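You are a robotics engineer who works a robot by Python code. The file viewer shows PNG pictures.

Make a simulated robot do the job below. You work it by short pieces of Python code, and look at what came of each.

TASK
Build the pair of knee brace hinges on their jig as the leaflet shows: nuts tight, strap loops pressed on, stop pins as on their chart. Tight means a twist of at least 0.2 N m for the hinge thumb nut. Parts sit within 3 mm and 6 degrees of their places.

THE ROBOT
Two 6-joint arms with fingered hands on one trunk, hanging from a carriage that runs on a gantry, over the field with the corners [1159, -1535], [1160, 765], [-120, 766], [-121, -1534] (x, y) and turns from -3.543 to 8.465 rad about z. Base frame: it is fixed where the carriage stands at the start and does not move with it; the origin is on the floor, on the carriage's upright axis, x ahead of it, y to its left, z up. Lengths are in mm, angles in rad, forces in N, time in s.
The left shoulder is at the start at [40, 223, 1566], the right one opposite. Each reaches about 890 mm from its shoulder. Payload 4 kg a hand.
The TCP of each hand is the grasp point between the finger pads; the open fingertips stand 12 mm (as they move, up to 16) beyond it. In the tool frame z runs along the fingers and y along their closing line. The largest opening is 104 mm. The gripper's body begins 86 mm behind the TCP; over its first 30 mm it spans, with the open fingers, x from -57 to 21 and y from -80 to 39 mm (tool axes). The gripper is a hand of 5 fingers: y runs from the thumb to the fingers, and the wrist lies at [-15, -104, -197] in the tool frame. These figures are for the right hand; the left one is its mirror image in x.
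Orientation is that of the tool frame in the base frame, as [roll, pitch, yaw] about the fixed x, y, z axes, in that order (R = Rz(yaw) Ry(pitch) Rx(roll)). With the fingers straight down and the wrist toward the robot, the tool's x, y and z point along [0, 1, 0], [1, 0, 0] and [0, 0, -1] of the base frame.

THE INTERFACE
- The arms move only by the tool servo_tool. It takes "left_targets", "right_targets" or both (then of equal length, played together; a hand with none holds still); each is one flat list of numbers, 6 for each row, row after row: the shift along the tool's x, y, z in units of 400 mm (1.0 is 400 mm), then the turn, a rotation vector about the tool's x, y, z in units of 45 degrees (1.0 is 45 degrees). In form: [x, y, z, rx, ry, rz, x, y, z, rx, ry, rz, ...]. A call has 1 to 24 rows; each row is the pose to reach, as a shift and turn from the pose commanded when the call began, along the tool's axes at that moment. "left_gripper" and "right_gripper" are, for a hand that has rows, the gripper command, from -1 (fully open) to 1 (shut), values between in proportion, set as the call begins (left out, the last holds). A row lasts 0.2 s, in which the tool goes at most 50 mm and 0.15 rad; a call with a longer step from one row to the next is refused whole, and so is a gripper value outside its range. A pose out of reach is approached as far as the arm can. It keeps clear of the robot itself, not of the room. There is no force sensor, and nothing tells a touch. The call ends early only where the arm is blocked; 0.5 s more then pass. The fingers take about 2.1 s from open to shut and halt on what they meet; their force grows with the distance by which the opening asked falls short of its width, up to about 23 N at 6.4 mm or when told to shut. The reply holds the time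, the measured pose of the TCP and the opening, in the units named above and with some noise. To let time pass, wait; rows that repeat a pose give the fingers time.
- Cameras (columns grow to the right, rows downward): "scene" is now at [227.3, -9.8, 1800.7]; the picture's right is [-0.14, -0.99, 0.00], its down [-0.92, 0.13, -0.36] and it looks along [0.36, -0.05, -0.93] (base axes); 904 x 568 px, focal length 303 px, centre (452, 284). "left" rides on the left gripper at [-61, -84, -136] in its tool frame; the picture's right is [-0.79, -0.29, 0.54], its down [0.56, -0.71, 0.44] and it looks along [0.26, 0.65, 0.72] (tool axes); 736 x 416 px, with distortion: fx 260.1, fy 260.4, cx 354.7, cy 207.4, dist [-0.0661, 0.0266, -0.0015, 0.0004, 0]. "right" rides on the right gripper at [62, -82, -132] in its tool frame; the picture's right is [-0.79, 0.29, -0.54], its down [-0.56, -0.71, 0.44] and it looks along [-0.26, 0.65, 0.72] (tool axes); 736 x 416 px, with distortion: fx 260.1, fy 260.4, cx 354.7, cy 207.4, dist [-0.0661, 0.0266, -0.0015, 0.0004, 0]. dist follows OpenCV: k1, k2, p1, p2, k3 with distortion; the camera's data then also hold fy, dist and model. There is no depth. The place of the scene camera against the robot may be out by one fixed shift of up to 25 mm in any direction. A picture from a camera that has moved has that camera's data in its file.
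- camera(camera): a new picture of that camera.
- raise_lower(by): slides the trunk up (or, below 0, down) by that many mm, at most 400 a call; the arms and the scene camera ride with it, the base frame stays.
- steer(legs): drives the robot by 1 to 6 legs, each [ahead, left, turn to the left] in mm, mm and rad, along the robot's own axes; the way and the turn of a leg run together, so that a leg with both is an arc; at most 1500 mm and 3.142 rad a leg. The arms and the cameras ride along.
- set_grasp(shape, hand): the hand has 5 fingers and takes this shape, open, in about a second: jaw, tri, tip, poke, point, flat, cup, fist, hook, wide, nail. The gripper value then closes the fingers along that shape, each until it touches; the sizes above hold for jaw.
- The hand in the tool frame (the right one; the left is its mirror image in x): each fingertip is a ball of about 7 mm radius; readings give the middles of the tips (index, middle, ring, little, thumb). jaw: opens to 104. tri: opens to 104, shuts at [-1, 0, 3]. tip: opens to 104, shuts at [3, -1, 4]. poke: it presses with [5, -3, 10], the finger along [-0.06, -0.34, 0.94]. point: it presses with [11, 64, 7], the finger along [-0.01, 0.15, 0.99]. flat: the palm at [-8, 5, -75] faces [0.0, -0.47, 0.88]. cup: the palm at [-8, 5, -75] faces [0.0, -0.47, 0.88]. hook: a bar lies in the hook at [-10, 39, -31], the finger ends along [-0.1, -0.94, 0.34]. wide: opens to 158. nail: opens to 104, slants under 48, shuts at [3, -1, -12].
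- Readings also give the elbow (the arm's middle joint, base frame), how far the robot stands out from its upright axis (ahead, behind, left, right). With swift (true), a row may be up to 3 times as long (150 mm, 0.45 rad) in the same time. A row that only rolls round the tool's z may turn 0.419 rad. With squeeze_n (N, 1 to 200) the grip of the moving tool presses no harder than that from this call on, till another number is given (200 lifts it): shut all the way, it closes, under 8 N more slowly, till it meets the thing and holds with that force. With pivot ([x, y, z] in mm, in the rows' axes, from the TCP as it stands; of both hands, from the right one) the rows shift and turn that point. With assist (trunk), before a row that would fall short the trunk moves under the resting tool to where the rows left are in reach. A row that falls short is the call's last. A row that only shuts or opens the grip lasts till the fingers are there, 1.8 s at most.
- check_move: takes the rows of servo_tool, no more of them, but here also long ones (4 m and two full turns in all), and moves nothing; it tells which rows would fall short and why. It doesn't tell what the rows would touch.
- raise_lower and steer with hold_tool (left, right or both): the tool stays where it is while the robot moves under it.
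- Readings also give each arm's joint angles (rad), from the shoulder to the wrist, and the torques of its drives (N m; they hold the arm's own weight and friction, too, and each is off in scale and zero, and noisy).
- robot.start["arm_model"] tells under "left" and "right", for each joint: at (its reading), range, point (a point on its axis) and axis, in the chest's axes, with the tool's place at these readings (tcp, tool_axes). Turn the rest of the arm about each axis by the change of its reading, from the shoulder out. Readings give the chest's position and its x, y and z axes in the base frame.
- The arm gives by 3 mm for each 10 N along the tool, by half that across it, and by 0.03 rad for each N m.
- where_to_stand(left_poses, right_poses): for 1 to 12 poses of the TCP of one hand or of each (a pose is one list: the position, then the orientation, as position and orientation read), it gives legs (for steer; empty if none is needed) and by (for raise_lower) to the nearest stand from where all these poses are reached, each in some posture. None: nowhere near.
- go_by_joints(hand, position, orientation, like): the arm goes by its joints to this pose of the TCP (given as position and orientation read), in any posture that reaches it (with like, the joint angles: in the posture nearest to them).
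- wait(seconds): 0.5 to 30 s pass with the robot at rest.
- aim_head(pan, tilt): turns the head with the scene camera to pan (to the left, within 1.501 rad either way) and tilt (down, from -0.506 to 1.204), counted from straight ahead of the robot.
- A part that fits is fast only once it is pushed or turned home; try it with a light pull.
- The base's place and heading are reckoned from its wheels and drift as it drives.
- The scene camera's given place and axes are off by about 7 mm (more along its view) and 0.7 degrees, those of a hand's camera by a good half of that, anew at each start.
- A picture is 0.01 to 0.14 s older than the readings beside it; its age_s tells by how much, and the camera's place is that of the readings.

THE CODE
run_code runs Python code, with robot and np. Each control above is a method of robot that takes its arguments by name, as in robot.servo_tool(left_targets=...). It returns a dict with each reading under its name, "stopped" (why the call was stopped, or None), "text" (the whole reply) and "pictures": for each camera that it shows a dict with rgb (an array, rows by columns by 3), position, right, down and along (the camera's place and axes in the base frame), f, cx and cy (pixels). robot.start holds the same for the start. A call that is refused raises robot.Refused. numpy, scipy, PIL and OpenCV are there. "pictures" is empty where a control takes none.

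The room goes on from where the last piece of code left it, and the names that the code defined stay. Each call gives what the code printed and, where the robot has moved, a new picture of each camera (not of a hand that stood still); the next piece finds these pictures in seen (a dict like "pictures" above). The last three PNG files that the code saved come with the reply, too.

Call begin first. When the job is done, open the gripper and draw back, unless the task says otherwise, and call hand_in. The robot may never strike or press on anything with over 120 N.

Request:
begin()

```text
The code runs in /workdir/runs/start0.
time: 0.0
left_position: [646.9, 13.3, 1119.7]
left_orientation: [3.141, 0.001, 1.579]
left_width: 103.6
left_shape: jaw
left_fingertips: [[-11.1, 57.6, 2.7], [9.9, 58.6, 4.3], [31.2, 58.8, -0.1], [55.0, 55.1, -17.6], [0.4, -58.5, 1.6]]
left_joint angles: [0.562, -0.272, 0.0, 1.154, 2.829, 1.089, -3.011]
left_joint torques: [18.38, -4.93, -0.65, 7.53, 0.84, -0.72, -0.06]
left_elbow: [243.0, 130.5, 1303.4]
right_position: [474.3, -401.9, 1087.1]
right_orientation: [-3.141, 0.0, 1.571]
right_width: 103.7
right_shape: jaw
right_fingertips: [[11.4, 58.3, 3.2], [-10.0, 58.9, 3.5], [-30.9, 59.1, 0.1], [-54.4, 54.6, -17.7], [-1.2, -59.8, 1.9]]
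right_joint angles: [-0.049, 0.456, 0.0, 1.806, 0.391, -1.093, 0.115]
right_joint torques: [8.27, 7.99, -0.65, 7.5, -0.8, 0.64, -0.08]
right_elbow: [53.0, -371.4, 1255.8]
trunk travel left (down, up): [-739.0, 61.0]
robot x, y, heading: [0.2, -0.0, 0.001]
stands out: [724.0, 94.0, 291.0, 465.0]
chest position: [-0.2, -0.0, 1567.0]
chest axes: [[1.0, 0.0, 0.0], [0.0, 1.0, 0.0], [0.0, 0.0, 1.0]]
head pan, tilt: [-0.145, 1.201]
at 0 s; pictures: scene, right, left
```

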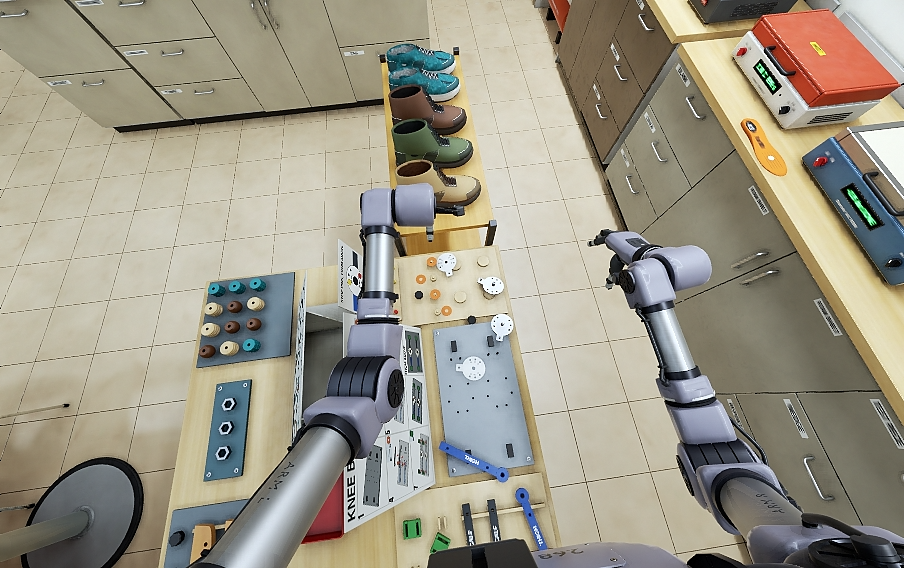

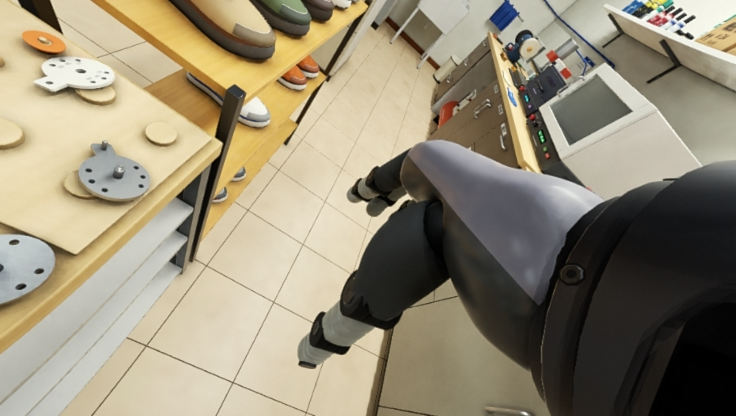

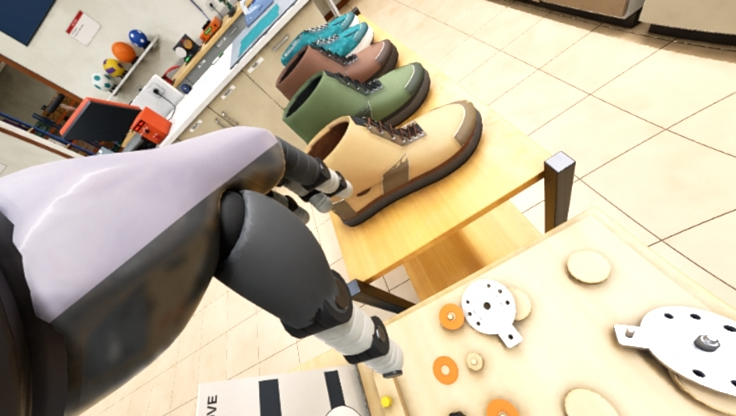

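```python
import numpy as np, cv2, json, os
from PIL import Image
print(robot.start.keys())
print(json.dumps(robot.start["arm_model"], default=lambda o: np.array(o).tolist()))
for k,v in robot.start['pictures'].items():
    print(k, {kk:(vv if kk!='rgb' else vv.shape) for kk,vv in v.items()})
im=robot.start['pictures']['scene']['rgb']
c=im[230:568,280:580]
Image.fromarray(c).resize((c.shape[1]*4,c.shape[0]*4),Image.LANCZOS).save('a.png')
print(os.getcwd(), os.listdir('.'))
print([m for m in dir(robot) if not m.startswith('_')])
```

```text
dict_keys(['stopped', 'text', 'time', 'left_position', 'left_orientation', 'left_width', 'left_shape', 'left_fingertips', 'left_joint angles', 'left_joint torques', 'left_elbow', 'right_position', 'right_orientation', 'right_width', 'right_shape', 'right_fingertips', 'right_joint angles', 'right_joint torques', 'right_elbow', 'trunk travel left (down, up)', 'robot x, y, heading', 'stands out', 'chest position', 'chest axes', 'head pan, tilt', 'pictures', 'arm_model'])
{"left": {"at": [0.56182, -0.27175, 0.0, 1.15454, 2.82953, 1.08856, -3.00999], "range": [[-1.15192, 2.96706], [-0.40143, 2.56563], [0.0, 0.0], [0.03491, 2.51327], [-2.86234, 2.86234], [-2.00713, 2.00713], [-3.00197, 3.00197]], "point": [[40.0, 152.4, 0.0], [40.0, 223.0, 0.0], [93.0, 195.3, -84.1], [242.2, 130.6, -264.4], [343.1, 112.4, -277.9], [543.2, 27.6, -249.7], [576.2, 27.8, -293.7]], "axis": [[0.0, -1.0, 0.0], [0.8462, 0.0, 0.5328], [0.0, 0.0, 0.0], [-0.143, -0.9633, 0.2272], [-0.9815, 0.1086, -0.1576], [0.0971, 0.9921, 0.0789], [-0.6012, -0.0047, 0.799]], "slides": [false, false, false, false, false, false, false], "tcp": [647.6, 13.4, -447.0], "tool_axes": [[-0.0079, 1.0, 0.0], [1.0, 0.0079, -0.0007], [-0.0007, 0.0, -1.0]]}, "right": {"at": [-0.04817, 0.45588, 0.0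, 1.80694, 0.39113, -1.09258, 0.11572], "range": [[-1.15192, 2.96706], [-0.40143, 2.56563], [0.0, 0.0], [0.03491, 2.51327], [-2.86234, 2.86234], [-2.00713, 2.00713], [-3.00197, 3.00197]], "point": [[40.0, -152.3, 0.0], [40.0, -223.0, 0.0], [35.5, -268.4, -92.6], [55.3, -374.5, -310.1], [158.1, -377.3, -320.7], [370.0, -417.8, -282.1], [403.1, -417.8, -326.0]], "axis": [[0.0, -1.0, 0.0], [-0.9988, 0.0, 0.0482], [0.0, 0.0, 0.0], [0.0212, -0.8979, 0.4397], [0.9812, 0.103, 0.163], [0.0927, -0.9932, 0.0698], [0.6017, 0.0, -0.7988]], "slides": [false, false, false, false, false, false, false], "tcp": [474.4, -402.8, -479.4], "tool_axes": [[-0.0004, 1.0, -0.0004], [1.0, 0.0004, -0.0002], [-0.0002, -0.0004, -1.0]]}}
scene {'position': array([ 227.3,   -9.8, 1800.7]), 'right': array([-0.1444, -0.9895,  0.    ]), 'down': array([-0.9223,  0.1346, -0.3624]), 'along': array([ 0.3586, -0.0523, -0.932 ]), 'f': 302.9, 'cx': 452.0, 'cy': 284.0, 'age_s': 0.123, 'rgb': (568, 904, 3)}
right {'position': array([ 392. , -342.7, 1218.8]), 'right': array([ 0.2899, -0.7884,  0.5425]), 'down': array([-0.7044, -0.5596, -0.4368]), 'along': array([ 0.648 , -0.2554, -0.7176]), 'f': 260.1, 'cx': 354.7, 'cy': 207.4, 'fy': 260.4, 'dist': array([-0.0661,  0.0266, -0.0015,  0.0004,  0.    ]), 'model': 'radial', 'age_s': 0.137, 'rgb': (416, 736, 3)}
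left {'position': array([ 563.6,  -48.9, 1253.9]), 'right': array([-0.2829, -0.791 , -0.5424]), 'down': array([-0.7107,  0.5527, -0.4353]), 'along': array([ 0.6442,  0.2623, -0.7186]), 'f': 260.1, 'cx': 354.7, 'cy': 207.4, 'fy': 260.4, 'dist': array([-0.0661,  0.0266, -0.0015,  0.0004,  0.    ]), 'model': 'radial', 'age_s': 0.137, 'rgb': (416, 736, 3)}
/workdir/runs/start0 ['now.json', '.link', '.new', 'a.png', '.mark', '.shown', 'printed.txt', 'pics']
['Refused', 'start']
at 0 s; pictures: a.png
```

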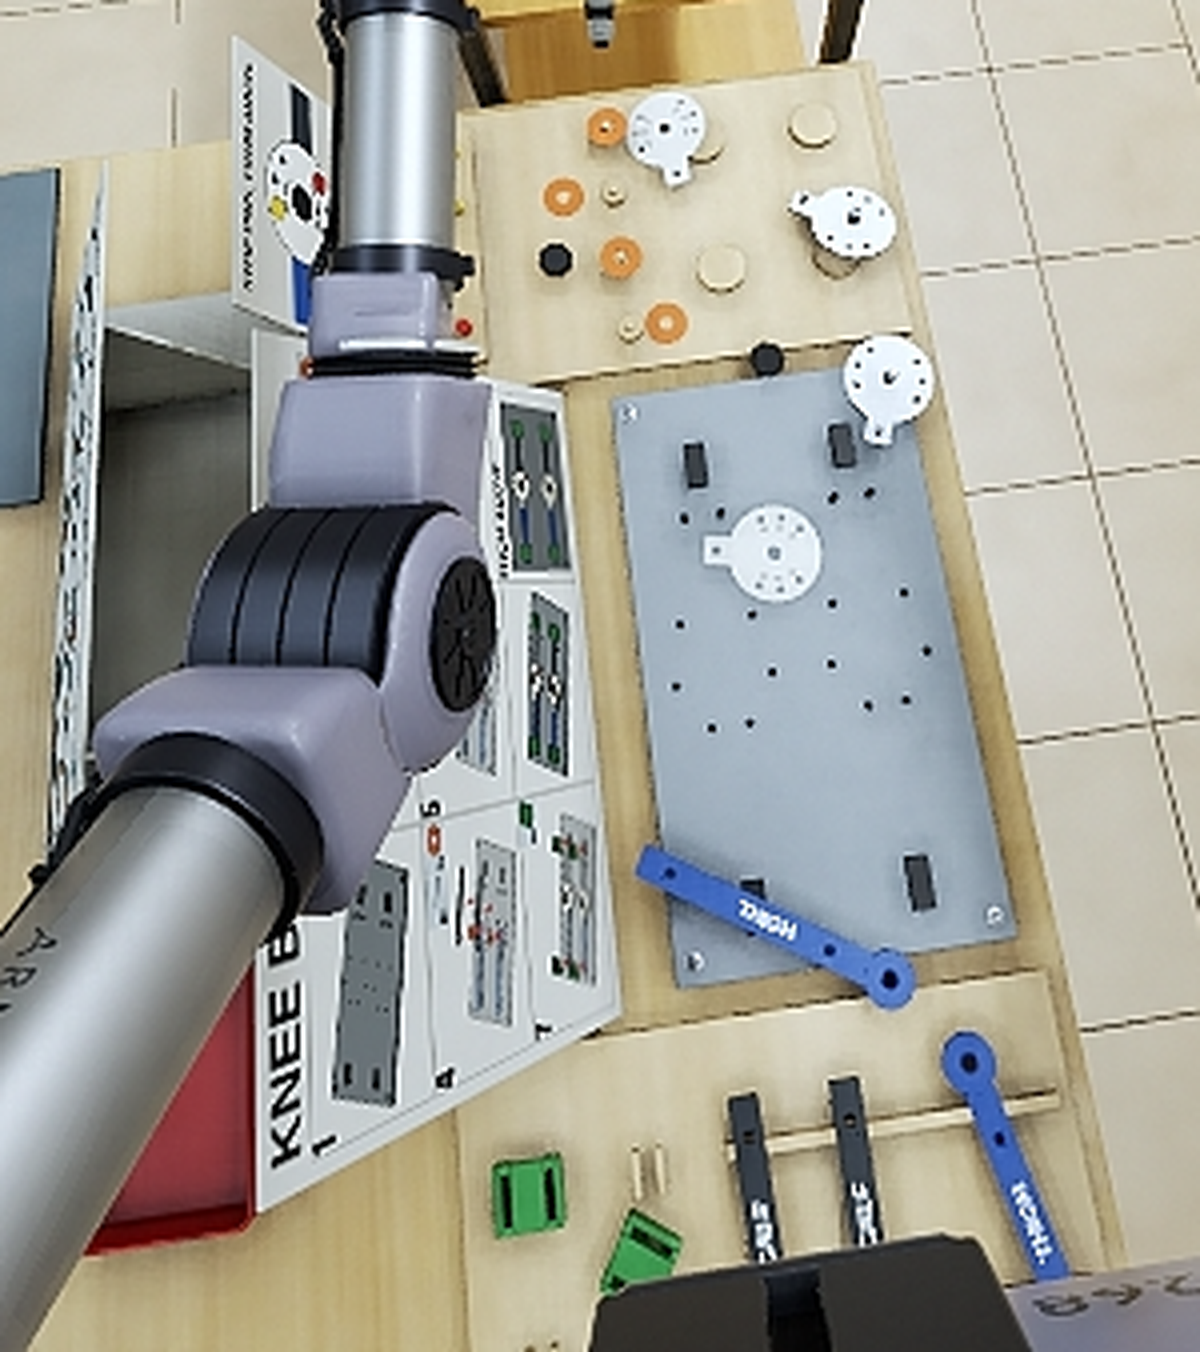

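```python
lib = r'''
import numpy as np, cv2, json, os, pickle
from PIL import Image, ImageDraw
from scipy.spatial.transform import Rotation as Rot
np.set_printoptions(precision=2, suppress=True, linewidth=160)
def Kd(p):
    K=np.array([[p['f'],0,p['cx']],[0,p.get('fy',p['f']),p['cy']],[0,0,1.]])
    return K, np.array(p.get('dist',np.zeros(5)),float)
def Rc(p):
    M=np.array([p['right'],p['down'],p['along']],float).T
    u,s,vt=np.linalg.svd(M); return u@vt
def ray(p,uv):
    K,d=Kd(p)
    n=cv2.undistortPointsIter(np.array(uv,float).reshape(-1,1,2),K,d,None,None,(cv2.TERM_CRITERIA_COUNT|cv2.TERM_CRITERIA_EPS,50,1e-9)).reshape(-1,2)
    v=np.c_[n,np.ones(len(n))]@Rc(p).T
    v/=np.linalg.norm(v,axis=1)[:,None]
    return v if np.ndim(uv)>1 else v[0]
def onz(p,uv,z):
    v=ray(p,uv); o=np.array(p['position'],float)
    t=(z-o[2])/v[...,2]
    return o+v*np.asarray(t)[...,None]
def proj(p,X):
    K,d=Kd(p)
    Xc=(np.array(X,float).reshape(-1,3)-np.array(p['position']))@Rc(p)
    x=Xc[:,0]/Xc[:,2]; y=Xc[:,1]/Xc[:,2]; r2=x*x+y*y
    k=1+d[0]*r2+d[1]*r2*r2+d[4]*r2**3
    xd=x*k+2*d[2]*x*y+d[3]*(r2+2*x*x); yd=y*k+d[2]*(r2+2*y*y)+2*d[3]*x*y
    uv=np.c_[K[0,0]*xd+K[0,2],K[1,1]*yd+K[1,2]]
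    uv[Xc[:,2]<=1]=-1e4
    return uv if np.ndim(X)>1 else uv[0]
def tri(obs):
    A=np.zeros((3,3)); b=np.zeros(3)
    for p,uv in obs:
        v=ray(p,uv); M=np.eye(3)-np.outer(v,v); A+=M; b+=M@np.array(p['position'])
    X=np.linalg.solve(A,b)
    return X,[round(float(np.linalg.norm(proj(p,X)-uv)),2) for p,uv in obs]
def crop(p,x0,y0,x1,y1,s=4,name='a.png',grid=0):
    im=p['rgb'] if isinstance(p,dict) else p
    c=Image.fromarray(im).crop((x0,y0,x1,y1)).resize((int((x1-x0)*s),int((y1-y0)*s)),Image.BICUBIC)
    if grid:
        d=ImageDraw.Draw(c)
        for x in range((x0//grid+1)*grid,x1,grid):
            X=(x-x0+.5)*s; d.line([(X,0),(X,8)],fill=(255,0,0)); d.text((X+2,8),str(x),fill=(255,0,0))
            for y in range((y0//grid+1)*grid,y1,grid):
                Y=(y-y0+.5)*s; d.line([(X-2,Y),(X+2,Y)],fill=(255,0,255)); d.line([(X,Y-2),(X,Y+2)],fill=(255,0,255))
        for y in range((y0//grid+1)*grid,y1,grid):
            Y=(y-y0+.5)*s; d.line([(0,Y),(8,Y)],fill=(255,0,0)); d.text((10,Y-5),str(y),fill=(255,0,0))
    if name: c.save(name)
    return c
def rpy2R(o): return Rot.from_euler('xyz',o).as_matrix()
def R2rpy(R): return Rot.from_matrix(R).as_euler('xyz')
def Rz(a): return Rot.from_euler('z',a,degrees=True).as_matrix()
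def Rx(a): return Rot.from_euler('x',a,degrees=True).as_matrix()
def Ry(a): return Rot.from_euler('y',a,degrees=True).as_matrix()
'''
open('lib1.py','w').write(lib); exec(lib)
P=robot.start['pictures']
# orange washer near the white disc, wooden pad at the corner, stud of plate
print(tri([(P['scene'],(280+606/4,230+127/4)),(P['left'],(451,316)),(P['right'],(44,41))]))
print(tri([(P['scene'],(280+812/4,230+124/4)),(P['left'],(589,265)),(P['right'],(161,132))]))
for uv in [(433,329),(512,320),(534,464),(449,477),(499,245),(205,275),(556,548),(421,328),(435,486),(680,45),(900,335)]:
    print(uv,onz(P['scene'],uv,930))
```

```text
(array([649.17,   6.64, 874.51]), [7.4, 10.16, 13.98])
(array([ 630.31, -162.25,  870.29]), [7.51, 11.2, 11.65])
(433, 329) [431.    16.47 930.  ]
(512, 320) [ 424.09 -217.25  930.  ]
(534, 464) [  53.86 -192.09  930.  ]
(449, 477) [ 56.89  22.58 930.  ]
(499, 245) [ 674.7  -229.29  930.  ]
(205, 275) [703.41 699.61 930.  ]
(556, 548) [-117.94 -201.51  930.  ]
(421, 328) [439.    50.78 930.  ]
(435, 486) [ 43.07  59.17 930.  ]
(680, 45) [ 1544.75 -1227.18   930.  ]
(900, 335) [  218.31 -1319.     930.  ]
at 0 s; pictures: none, as the robot has not moved
```

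```python
r=robot.steer(legs=[[0,-520,0]])
print(r['text'])
```

```text
time: 3.1
left_position: [647.6, -503.8, 1118.7]
left_orientation: [3.141, 0.001, 1.579]
left_width: 103.6
left_shape: jaw
left_fingertips: [[-11.1, 57.6, 2.7], [9.9, 58.6, 4.3], [31.2, 58.8, -0.1], [55.0, 55.1, -17.6], [0.4, -58.5, 1.6]]
left_joint angles: [0.562, -0.272, 0.0, 1.154, 2.829, 1.089, -3.011]
left_joint torques: [18.04, -5.11, -0.92, 8.24, 0.96, -0.75, -0.05]
left_elbow: [240.8, -386.5, 1303.7]
right_position: [474.0, -917.9, 1086.2]
right_orientation: [-3.141, 0.0, 1.571]
right_width: 103.7
right_shape: jaw
right_fingertips: [[11.4, 58.3, 3.2], [-10.0, 58.9, 3.5], [-30.9, 59.1, 0.1], [-54.4, 54.6, -17.7], [-1.2, -59.8, 1.9]]
right_joint angles: [-0.049, 0.456, 0.0, 1.806, 0.391, -1.093, 0.115]
right_joint torques: [8.4, 7.61, -0.62, 7.44, -0.91, 0.57, -0.07]
right_elbow: [52.5, -891.8, 1258.4]
trunk travel left (down, up): [-739.0, 61.0]
robot x, y, heading: [-0.4, -518.1, -0.006]
stands out: [724.0, 94.0, 292.0, 465.0]
chest position: [-0.2, -516.3, 1566.2]
chest axes: [[1.0, -0.0001, 0.0], [0.0001, 1.0, 0.0002], [0.0, -0.0002, 1.0]]
head pan, tilt: [-0.145, 1.201]
at 3 s; pictures: scene, right, left
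```

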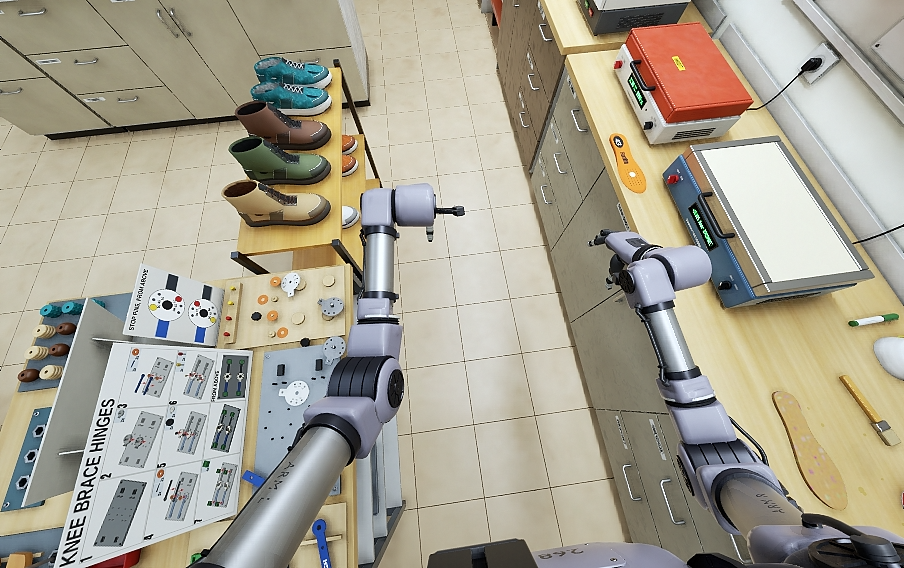

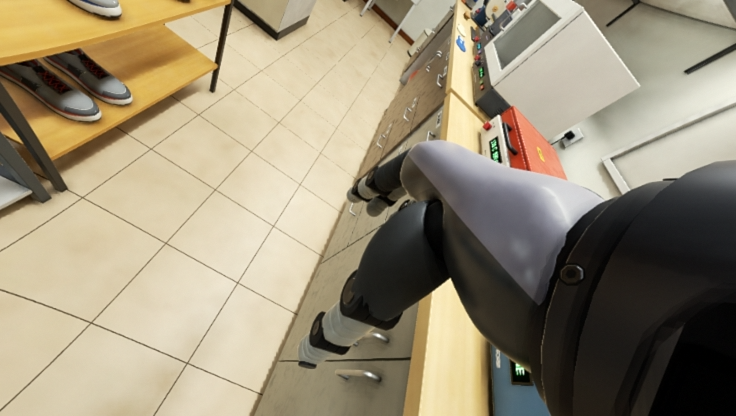

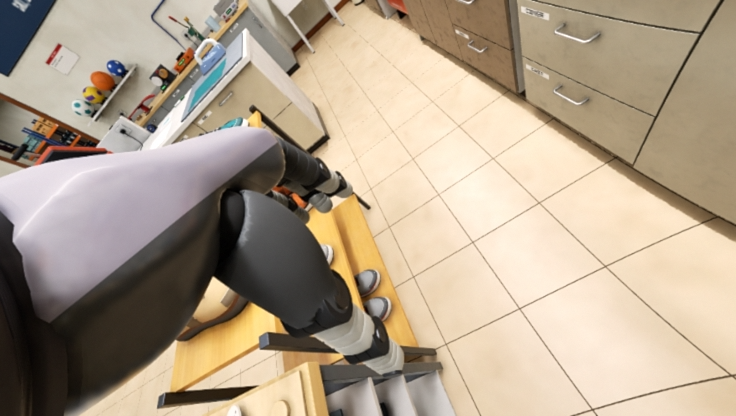

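```python
lib2 = r'''
import time as _t
from scipy.optimize import least_squares
AM=robot.start['arm_model']
class S: pass
def upd(r):
    for k,v in r.items():
        if k not in('pictures','text'): S.r[k]=v
    S.text=r['text']
    S.log.append({k:v for k,v in r.items() if k not in('pictures','text')})
    if r.get('stopped'): print('STOPPED:',r['stopped'])
    return r
def meas(h): return np.array(S.r[h+'_position'],float), rpy2R(S.r[h+'_orientation'])
def q(h): return np.array(S.r[h+'_joint angles'])
def tq(h): return np.array(S.r[h+'_joint torques'])
def chest(): return np.array(S.r['chest position'],float), np.array(S.r['chest axes'],float).T
def fk_chest(h,qq,full=False):
    m=AM[h]; R=np.eye(3); t=np.zeros(3); pts=[];axs=[]
    for i in range(7):
        a=np.array(m['axis'][i],float); p=np.array(m['point'][i],float)
        pts.append(R@p+t); axs.append(R@a)
        if np.linalg.norm(a)<.5: continue
        Ri=Rot.from_rotvec(a/np.linalg.norm(a)*(qq[i]-m['at'][i])).as_matrix()
        t=R@(p-Ri@p)+t; R=R@Ri
    Rt=np.array(m['tool_axes'],float).T; u,s,vt=np.linalg.svd(Rt); Rt=u@vt
    if full: return R@np.array(m['tcp'])+t, R@Rt, np.array(pts), np.array(axs)
    return R@np.array(m['tcp'])+t, R@Rt
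def fk(h,qq,ch=None):
    c,C=ch or chest(); p,R=fk_chest(h,qq); return c+C@p, C@R
def ik(h,p,R,q0=None,ch=None):
    q0=np.array(q(h) if q0 is None else q0,float); idx=[0,1,3,4,5,6]
    rg=np.array(AM[h]['range'])[idx]
    def f(x):
        qq=np.zeros(7); qq[idx]=x; pp,RR=fk(h,qq,ch)
        return np.r_[pp-p,200*Rot.from_matrix(RR@R.T).as_rotvec()]
    s=least_squares(f,np.clip(q0[idx],rg[:,0]+1e-3,rg[:,1]-1e-3),bounds=(rg[:,0],rg[:,1]),xtol=1e-6,ftol=1e-6)
    qq=np.zeros(7); qq[idx]=s.x
    return qq, float(np.linalg.norm(s.fun))
def sync(h=None):
    for hh in ([h] if h else ['left','right']): S.cmd[hh]=meas(hh)
def row(h,p,R):
    p0,R0=S.cmd[h]
    return list(R0.T@(np.array(p)-p0)/400)+list(Rot.from_matrix(R0.T@R).as_rotvec()/(np.pi/4))
def interp(p0,R0,p1,R1,step=40,astep=0.13,nmin=1):
    rv=Rot.from_matrix(R0.T@R1).as_rotvec()
    n=int(max(nmin,np.ceil(np.linalg.norm(p1-p0)/step),np.ceil(np.linalg.norm(rv)/astep)))
    return [(p0+(p1-p0)*i/n, R0@Rot.from_rotvec(rv*i/n).as_matrix()) for i in range(1,n+1)]
def play(h,poses,grip=None,**kw):
    r=None
    for i in range(0,len(poses),24):
        ch=poses[i:i+24]
        a={h+'_targets':[float(x) for p,R in ch for x in row(h,p,R)]}
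        if grip is not None and i==0: a[h+'_gripper']=float(grip)
        r=upd(robot.servo_tool(**a,**kw))
        if r.get('stopped'):
            print(r['text'][:400]); sync(h); return False
        S.cmd[h]=(np.array(ch[-1][0],float),ch[-1][1])
    return True
def mv(h,p=None,R=None,d=None,step=40,astep=0.13,grip=None,hold=0,**kw):
    p0,R0=S.cmd[h]
    p=p0.copy() if p is None else np.array(p,float)
    if d is not None: p=p+np.array(d,float)
    R=R0 if R is None else R
    ps=interp(p0,R0,p,R,step,astep)
    return play(h,ps+[ps[-1]]*hold,grip,**kw)
def gval(w,wmax=104.): return float(np.clip(1-2*w/wmax,-1,1))
def grip(h,g,n=1,**kw):
    return play(h,[S.cmd[h]]*n,g,**kw)
def st(h):
    p,R=meas(h); pc,Rc_=S.cmd[h]
    print(h,'t',S.r['time'],'p',p,'rpy',np.degrees(R2rpy(R)),'err',p-pc,np.degrees(Rot.from_matrix(R@Rc_.T).as_rotvec()),'w',S.r[h+'_width'],'q',q(h))
def down(yaw):
    # fingers straight down; tool y (thumb->fingers) points along the world heading yaw (deg)
    return Rz(yaw)@np.array([[0,1,0],[1,0,0],[0,0,-1.]]).T
def gj(h,p,R,like=None):
    a=dict(hand=h,position=[float(x) for x in p],orientation=[float(x) for x in R2rpy(R)])
    if like is not None: a['like']=[float(x) for x in like]
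    r=upd(robot.go_by_joints(**a)); sync(h)
    if not r.get('stopped') and np.linalg.norm(S.cmd[h][0]-p)<4: S.cmd[h]=(np.array(p,float),R)
    return r
def cam(c):
    r=robot.camera(camera=c); upd(r); p=r['pictures'][c]; p=dict(p); p['cam']=c
    if c!='scene': p['tcp']=meas(c); p['cmd']=S.cmd[c]; p['q']=q(c); p['tips']=np.array(S.r[c+'_fingertips'])
    p['time']=S.r['time']; p['id']=len(S.pics); S.pics.append(p); return p
def save(p,name='a.png',s=1):
    im=Image.fromarray(p['rgb'] if isinstance(p,dict) else p)
    if s!=1: im=im.resize((int(im.width*s),int(im.height*s)),Image.BICUBIC)
    im.save(name)
'''
open('lib2.py','w').write(lib2); exec(lib2)
S.r={}; S.cmd={}; S.log=[]; S.pics=[]
upd(r); sync()
for h in ['left','right']:
    print(fk(h,q(h))[0], meas(h)[0])
pl=np.array([400,-516+260,1200.]); pr=np.array([400,-516-260,1200.])
ql=ik('left',pl,down(0),[-0.049,0.456,0,1.806,-0.391,-1.093,-0.115]); print(ql)
qr=ik('right',pr,down(0)); print(qr)
for y in (200,260,320,380):
  for x in (350,400,450,500):
    print(x,y,ik('right',np.array([x,-516-y,1150.]),down(0)))
```

```text
[ 647.26 -502.93 1119.05] [ 647.6 -503.8 1118.7]
[ 473.52 -919.35 1085.98] [ 474.  -917.9 1086.2]
(array([-0.08, -0.07,  0.  ,  2.36, -0.05, -1.63, -0.05]), 1.1440369327646834e-09)
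(array([-0.08, -0.07,  0.  ,  2.36, -0.06, -1.63, -0.05]), 7.33762319587214e-12)
350 200 (array([-0.29, -0.4 ,  0.  ,  2.35, -0.22, -1.39, -0.28]), 7.040467664191685)
400 200 (array([-0.15, -0.39,  0.  ,  2.22, -0.27, -1.39, -0.23]), 1.0180029654656122e-11)
450 200 (array([-0.01, -0.32,  0.  ,  2.07, -0.26, -1.4 , -0.16]), 1.9212511453541336e-12)
500 200 (array([ 0.12, -0.27,  0.  ,  1.92, -0.23, -1.38, -0.09]), 1.2130133199722024e-10)
350 260 (array([-0.32, -0.08,  0.  ,  2.38, -0.04, -1.42, -0.06]), 2.560803686510575e-13)
400 260 (array([-0.16, -0.06,  0.  ,  2.25, -0.04, -1.44, -0.04]), 3.4964548246031876e-13)
450 260 (array([-0.02, -0.05,  0.  ,  2.11, -0.04, -1.44, -0.03]), 4.686385966520017e-13)
500 260 (array([ 0.12, -0.04,  0.  ,  1.95, -0.04, -1.42, -0.02]), 2.321744689376853e-13)
350 320 (array([-0.41,  0.37,  0.  ,  2.37,  0.19, -1.29,  0.27]), 2.3873013316135934e-13)
400 320 (array([-0.22,  0.29,  0.  ,  2.25,  0.19, -1.37,  0.19]), 7.760968056473885e-11)
450 320 (array([-0.05,  0.24,  0.  ,  2.11,  0.18, -1.39,  0.12]), 1.928167579163236e-12)
500 320 (array([ 0.1 ,  0.19,  0.  ,  1.94,  0.17, -1.39,  0.07]), 6.396197946338393e-14)
350 380 (array([-0.59,  0.87,  0.  ,  2.3 ,  0.31, -0.97,  0.67]), 2.583046227500116e-13)
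400 380 (array([-0.32,  0.66,  0.  ,  2.2 ,  0.39, -1.16,  0.4 ]), 3.079264152681018e-13)
450 380 (array([-0.11,  0.52,  0.  ,  2.06,  0.39, -1.26,  0.25]), 7.254010901307138e-10)
500 380 (array([ 0.07,  0.42,  0.  ,  1.9 ,  0.36, -1.31,  0.14]), 1.3972655994391746e-13)
at 3 s; pictures: none, as the robot has not moved
```

```python
pl=np.array([430,-516+300,1200.]); pr=np.array([430,-516-300,1200.])
mv('right',pr,down(0)); st('right')
ql=ik('left',pl,down(0),[-0.049,0.1,0,2.2,-0.1,-1.5,-0.1]); print(ql)
try:
    r=gj('left',pl,down(0),ql[0]); print(r['text'])
except robot.Refused as e: print('refused',e)
```

```text
right t 4.5 p [ 432.6 -819.6 1201.1] rpy [179.91   0.11  90.01] err [ 2.6 -3.6  1.1] [-0.11 -0.09  0.01] w 103.9 q [-0.03  0.19  0.    2.27  0.14 -1.59  0.12]
(array([-0.04,  0.19,  0.  ,  2.27,  0.14, -1.58,  0.12]), 8.077101472192921e-11)
time: 8.9
left_position: [429.1, -217.4, 1198.5]
left_orientation: [-3.14, 0.001, 1.569]
left_width: 103.7
left_shape: jaw
left_fingertips: [[-11.1, 57.6, 2.7], [9.9, 58.6, 4.3], [31.2, 58.8, -0.1], [55.0, 55.1, -17.6], [0.4, -58.5, 1.6]]
left_joint angles: [-0.033, 0.185, 0.0, 2.274, 0.145, -1.588, 0.119]
left_joint torques: [8.85, 3.17, -0.95, 6.58, -0.61, 0.69, -0.1]
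left_elbow: [58.3, -231.4, 1229.0]
right_position: [432.5, -819.6, 1200.9]
right_orientation: [-3.141, 0.0, 1.571]
right_width: 103.9
right_shape: jaw
right_fingertips: [[11.4, 58.3, 3.2], [-10.0, 58.9, 3.5], [-30.9, 59.1, 0.1], [-54.4, 54.6, -17.7], [-1.2, -59.8, 1.9]]
right_joint angles: [-0.026, 0.187, 0.0, 2.267, 0.147, -1.587, 0.119]
right_joint torques: [8.08, 2.68, -0.64, 6.92, -0.72, 0.57, -0.1]
right_elbow: [62.2, -802.9, 1228.5]
trunk travel left (down, up): [-739.0, 61.0]
robot x, y, heading: [-0.4, -518.5, -0.006]
stands out: [508.0, 94.0, 363.0, 364.0]
chest position: [0.1, -517.1, 1567.7]
chest axes: [[1.0, -0.0002, -0.0001], [0.0002, 1.0, 0.0], [0.0001, 0.0, 1.0]]
head pan, tilt: [-0.145, 1.201]
at 9 s; pictures: scene, right, left
```

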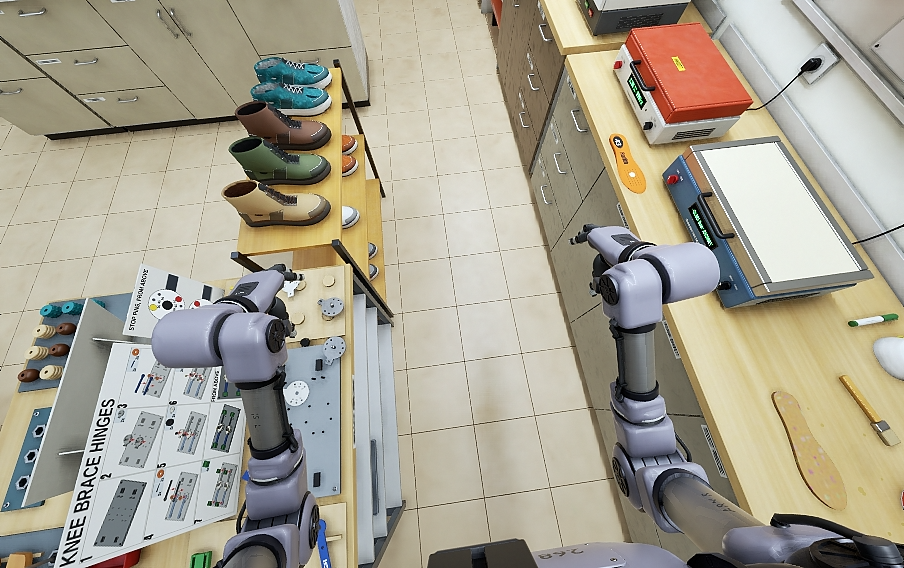

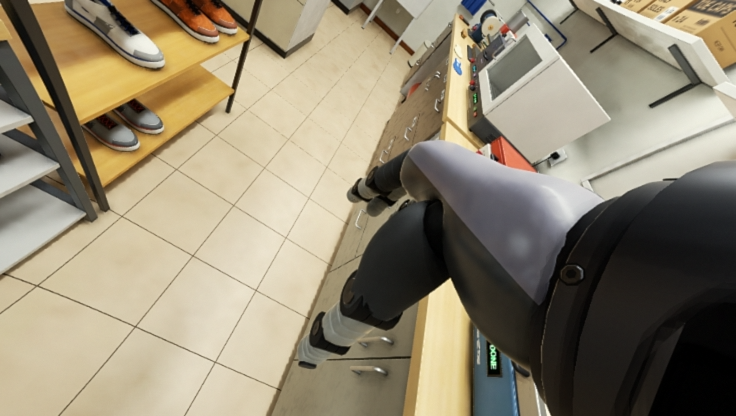

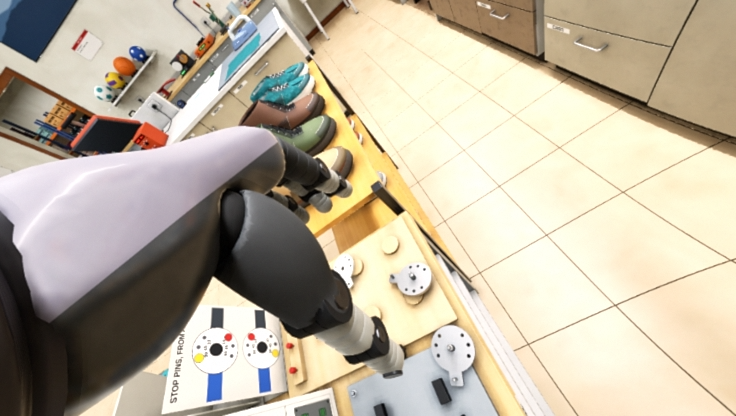

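```python
r=upd(robot.steer(legs=[[250,-20,0],[0,0,np.pi/2]]))
r=upd(robot.aim_head(pan=0,tilt=1.0))
r=upd(robot.wait(seconds=1)); sync()
print(r['text'])
```

```text
time: 16.5
left_position: [-57.4, -111.7, 1200.4]
left_orientation: [-3.139, 0.001, -3.123]
left_width: 103.7
left_shape: jaw
left_fingertips: [[-11.1, 57.6, 2.7], [9.9, 58.6, 4.3], [31.2, 58.8, -0.1], [55.0, 55.1, -17.6], [0.4, -58.5, 1.6]]
left_joint angles: [-0.033, 0.187, 0.0, 2.274, 0.148, -1.588, 0.119]
left_joint torques: [8.71, 3.73, -0.51, 6.78, -0.57, 0.78, -0.05]
left_elbow: [-36.9, -485.1, 1229.7]
right_position: [544.5, -97.4, 1200.6]
right_orientation: [3.141, 0.0, -3.12]
right_width: 103.9
right_shape: jaw
right_fingertips: [[11.4, 58.3, 3.2], [-10.0, 58.9, 3.5], [-30.9, 59.1, 0.1], [-54.4, 54.6, -17.7], [-1.2, -59.8, 1.9]]
right_joint angles: [-0.026, 0.187, 0.0, 2.267, 0.147, -1.587, 0.119]
right_joint torques: [7.41, 3.16, -0.44, 7.0, -0.68, 0.66, -0.1]
right_elbow: [540.6, -466.8, 1230.7]
trunk travel left (down, up): [-740.0, 60.0]
robot x, y, heading: [252.1, -535.4, 1.595]
stands out: [508.0, 94.0, 363.0, 364.0]
chest position: [253.3, -534.0, 1567.8]
chest axes: [[-0.0224, 0.9997, 0.0], [-0.9997, -0.0224, 0.0], [0.0, 0.0, 1.0]]
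head pan, tilt: [0.0, 1.002]
at 17 s; pictures: scene, right, left
```

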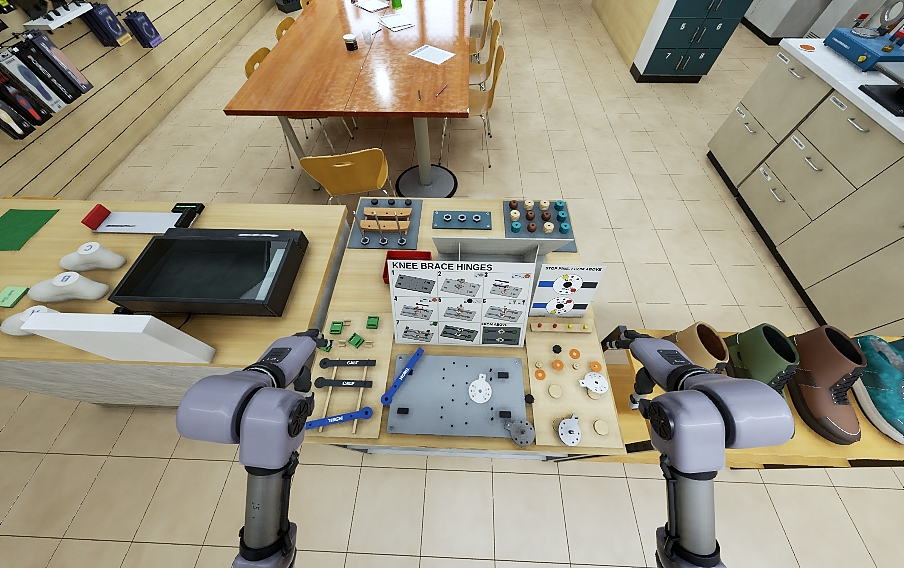

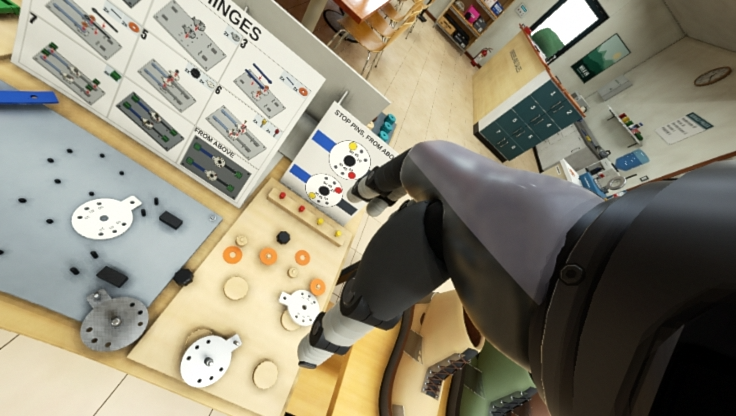

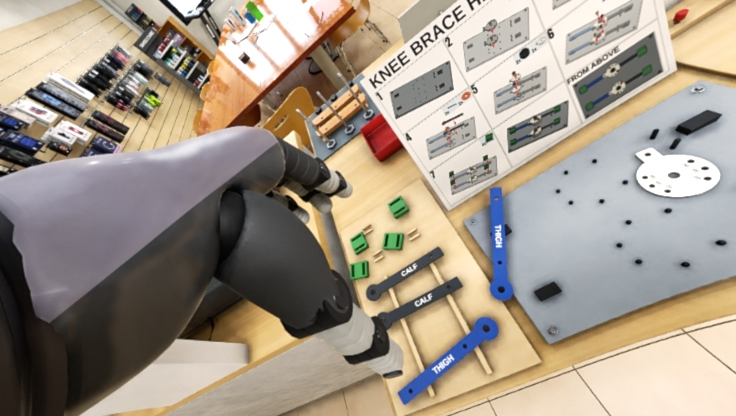

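```python
ps,pr_,pl_=cam('scene'),cam('right'),cam('left')
print('BL',tri([(ps,(395,343)),(pl_,(449,209)),(pr_,(13,61))]))
print('BR',tri([(ps,(523,346)),(pl_,(677,69)),(pr_,(239,207))]))
print('TL',tri([(ps,(389,260)),(pl_,(365,72))]))
print('TR',tri([(ps,(535,263)),(pr_,(326,81))]))
print('chart BL',tri([(ps,(531,316)),(pr_,(281,179))]))
print('chart TL',tri([(ps,(541,264)),(pr_,(334,101))]))
print('plate',tri([(ps,(480,391)),(pl_,(678,175)),(pr_,(103,219))]))
crop(ps,290,240,640,470,4,'a.png')
```

```text
BL (array([ 27.11,  86.84, 844.51]), [5.72, 7.02, 11.17])
BR (array([447.07,  83.74, 852.27]), [8.61, 15.57, 10.18])
TL (array([  36.89,  257.22, 1099.49]), [4.13, 6.84])
TR (array([ 451.22,  213.84, 1119.25]), [8.75, 15.29])
chart BL (array([474.62, 130.55, 956.02]), [5.75, 10.05])
chart TL (array([ 477.63,  233.98, 1087.99]), [8.63, 14.24])
plate (array([306.28, -64.13, 859.14]), [6.99, 15.08, 10.59])
at 17 s; pictures: a.png
```

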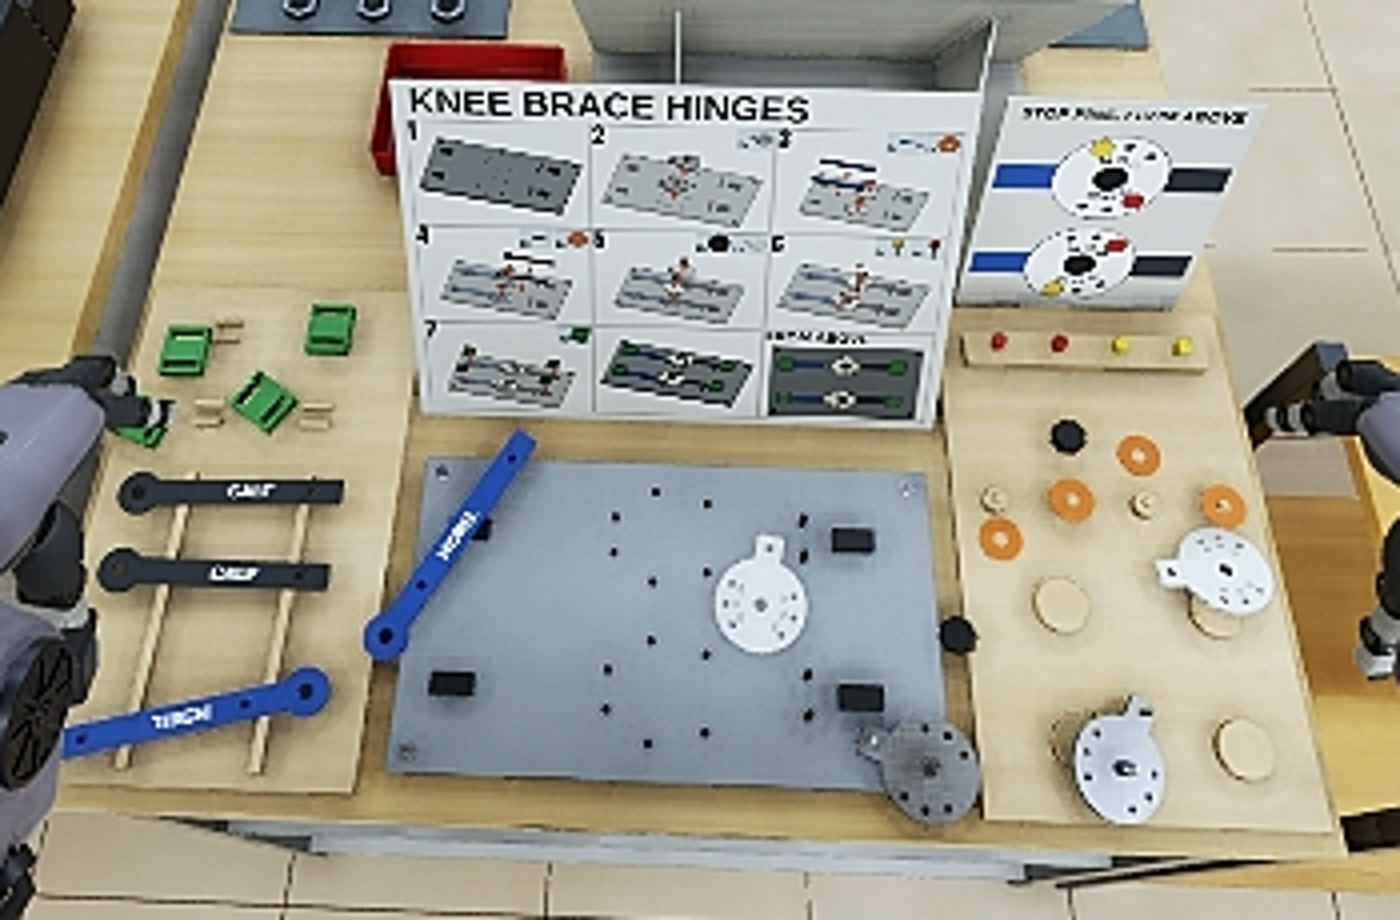

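```python
lib3=r'''
CAM0={'right':(np.array([62,-82,-132.]),np.array([[-0.79,0.29,-0.54],[-0.56,-0.71,0.44],[-0.26,0.65,0.72]]).T),
      'left':(np.array([-61,-84,-136.]),np.array([[-0.79,-0.29,0.54],[0.56,-0.71,0.44],[0.26,0.65,0.72]]).T)}
def orth(M):
    u,s,vt=np.linalg.svd(M); return u@vt
def handpts(h):
    P=[[x,y,z] for x in(-61,24) for y in(-68,74) for z in(-129,11)]
    P+=[[62+a,-82+b,-132+c] for a in(-25,25) for b in(-25,25) for c in(-25,25)]
    P+=[[-15+a,-104+b,-197+c] for a in(-70,70) for b in(-50,50) for c in(-50,50)]
    P=np.array(P,float)
    if h=='left': P[:,0]*=-1
    return P
def lookpose(h,target,v,dist,px,roll):
    cp,cR=CAM0[h]; cR=orth(cR)
    d=cR@np.array([(px[0]-354.7)/260.1,(px[1]-207.4)/260.4,1]); d/=np.linalg.norm(d)
    v=np.array(v,float); v/=np.linalg.norm(v)
    R0=down(90); d0=R0@d
    ax=np.cross(d0,v); ang=np.arctan2(np.linalg.norm(ax),d0@v)
    R=Rot.from_rotvec(v*np.radians(roll)).as_matrix()@Rot.from_rotvec(ax/np.linalg.norm(ax)*ang).as_matrix()@R0
    return np.array(target)-v*dist-R@cp, R
def ortho(p,O,U,V,w,hh,res):
    # picture of the plane O+u*U+v*V, u in 0..w, v in 0..hh (mm), res px/mm
    u,v=np.meshgrid((np.arange(int(w*res))+.5)/res,(np.arange(int(hh*res))+.5)/res)
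    X=np.array(O)+u[...,None]*np.array(U)+v[...,None]*np.array(V)
    uv=proj(p,X.reshape(-1,3)).reshape(u.shape+(2,)).astype(np.float32)
    return cv2.remap(p['rgb'],uv[...,0],uv[...,1],cv2.INTER_CUBIC)
'''
open('lib3.py','w').write(lib3); exec(lib3)
for h,p in (('right',pr_),('left',pl_)):
    t,R=p['tcp']; CAM0[h]=(R.T@(p['position']-t),R.T@Rc(p)); print(CAM0[h])
Ln=np.array([0,-0.86,0.51]); LO=np.array([240,85,860.]); Lup=np.array([0,0.51,0.86])
def clear(h,p,R):
    X=p+handpts(h)@R.T
    return ((X-LO)@Ln).min(), X[:,2].min()-870
tgt=LO+Lup*150+np.array([70,0,0])
for px in [(200,200),(150,160)]:
  for roll in (-40,-20,0,20,40):
    p,R=lookpose('right',tgt,-Ln,230,px,roll)
    print(px,roll,p,np.round(clear('right',p,R)),ik('right',p,R))
```

```text
(array([  60.49,  -82.13, -132.15]), array([[-0.79, -0.56, -0.25],
       [ 0.29, -0.7 ,  0.65],
       [-0.54,  0.44,  0.72]]))
(array([ -60.09,  -83.98, -135.42]), array([[-0.79,  0.56,  0.26],
       [-0.29, -0.71,  0.65],
       [ 0.54,  0.44,  0.72]]))
(200, 200) -40 [ 372.14  118.02 1092.76] [ 44. 170.] (array([ 0.23, -0.19,  0.  ,  1.04, -1.98, -0.16,  1.16]), 3.8879517830382405e-13)
(200, 200) -20 [ 391.33  105.11 1071.  ] [ 44. 147.] (array([ 0.2 , -0.17,  0.  ,  1.02, -1.92, -0.24,  1.46]), 5.457609021925682e-13)
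(200, 200) 0 [ 400.71   89.64 1044.9 ] [ 44. 127.] (array([ 0.18, -0.16,  0.  ,  0.99, -1.85, -0.32,  1.74]), 3.367989697699799e-13)
(200, 200) 20 [ 399.15   73.46 1017.62] [44. 92.] (array([ 0.17, -0.17,  0.  ,  0.94, -1.77, -0.38,  2.01]), 5.3180248509407624e-12)
(200, 200) 40 [386.84  58.53 992.45] [44. 64.] (array([ 0.16, -0.2 ,  0.  ,  0.89, -1.69, -0.42,  2.28]), 1.584561644337033e-10)
(150, 160) -40 [ 396.56  106.41 1106.97] [ 58. 181.] (array([ 0.19, -0.2 ,  0.  ,  1.07, -2.09, -0.34,  1.27]), 4.648760577662175e-13)
(150, 160) -20 [ 416.43   89.06 1077.7 ] [ 58. 152.] (array([ 0.17, -0.2 ,  0.  ,  1.05, -1.9 , -0.44,  1.42]), 6.371796834803808e-13)
(150, 160) 0 [ 423.47   69.28 1044.35] [ 58. 127.] (array([ 0.16, -0.21,  0.  ,  1.02, -1.72, -0.52,  1.6 ]), 2.63779368742785e-10)
(150, 160) 20 [ 416.82   49.46 1010.94] [58. 93.] (array([ 0.15, -0.23,  0.  ,  0.99, -1.56, -0.57,  1.79]), 3.537671291813807e-13)
(150, 160) 40 [397.29  32.01 981.5 ] [58. 63.] (array([ 0.14, -0.26,  0.  ,  0.95, -1.4 , -0.59,  1.98]), 7.098041279128731e-13)
at 17 s; pictures: none, as the robot has not moved
```

```python
lib4=r'''
def chk(h,p,R,start=None,q0=None,verbose=False):
    p0,R0=start or S.cmd[h]; qq=q(h) if q0 is None else q0; worst=0; dq=0; marg=9
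    rg=np.array(AM[h]['range']); idx=[0,1,3,4,5,6]
    for pp,RR in interp(p0,R0,np.array(p,float),R,40,0.13):
        q2,e=ik(h,pp,RR,qq); worst=max(worst,e); dq=max(dq,np.abs(q2-qq).max()); qq=q2
        marg=min(marg,np.minimum(qq-rg[:,0],rg[:,1]-qq)[idx].min())
        if verbose: print(pp,qq,round(e,1))
    return round(worst,1),round(dq,2),round(marg,2),qq
def smv(h,p=None,R=None,**kw):
    p=S.cmd[h][0] if p is None else np.array(p,float); R=S.cmd[h][1] if R is None else R
    c=chk(h,p,R)
    if c[0]>1 or c[1]>0.8:
        print('PATH NOT OK',c); raise RuntimeError('path')
    ok=mv(h,p,R,**kw)
    if not ok: raise RuntimeError('stopped')
    return ok
'''
open('lib4.py','w').write(lib4); exec(lib4)
tgt=LO+Lup*170+np.array([100,0,0])
p,R=lookpose('right',tgt,[0,0.7,-0.71],220,(190,190),-10)
print(p,clear('right',p,R),chk('right',p,R))
smv('right',p+np.array([0,-60,40]),R); smv('right',p,R); st('right')
a=cam('right'); save(a,'a.png',2)
```

```text
[ 432.63  132.68 1085.64] (np.float64(13.499461405249535), np.float64(177.0820874986166)) (0.0, np.float64(0.24), np.float64(0.17), array([ 0.37, -0.23,  0.  ,  1.06, -0.86, -0.55,  0.46]))
right t 19.4 p [ 479.2   45.5 1112.2] rpy [170.11   8.19 179.16] err [ 46.57 -87.18  26.56] [-9.44  7.38  1.49] w 104.0 q [ 0.19 -0.17  0.    1.61 -0.31 -0.98 -0.  ]
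at 19 s; pictures: scene, right, a.png
```

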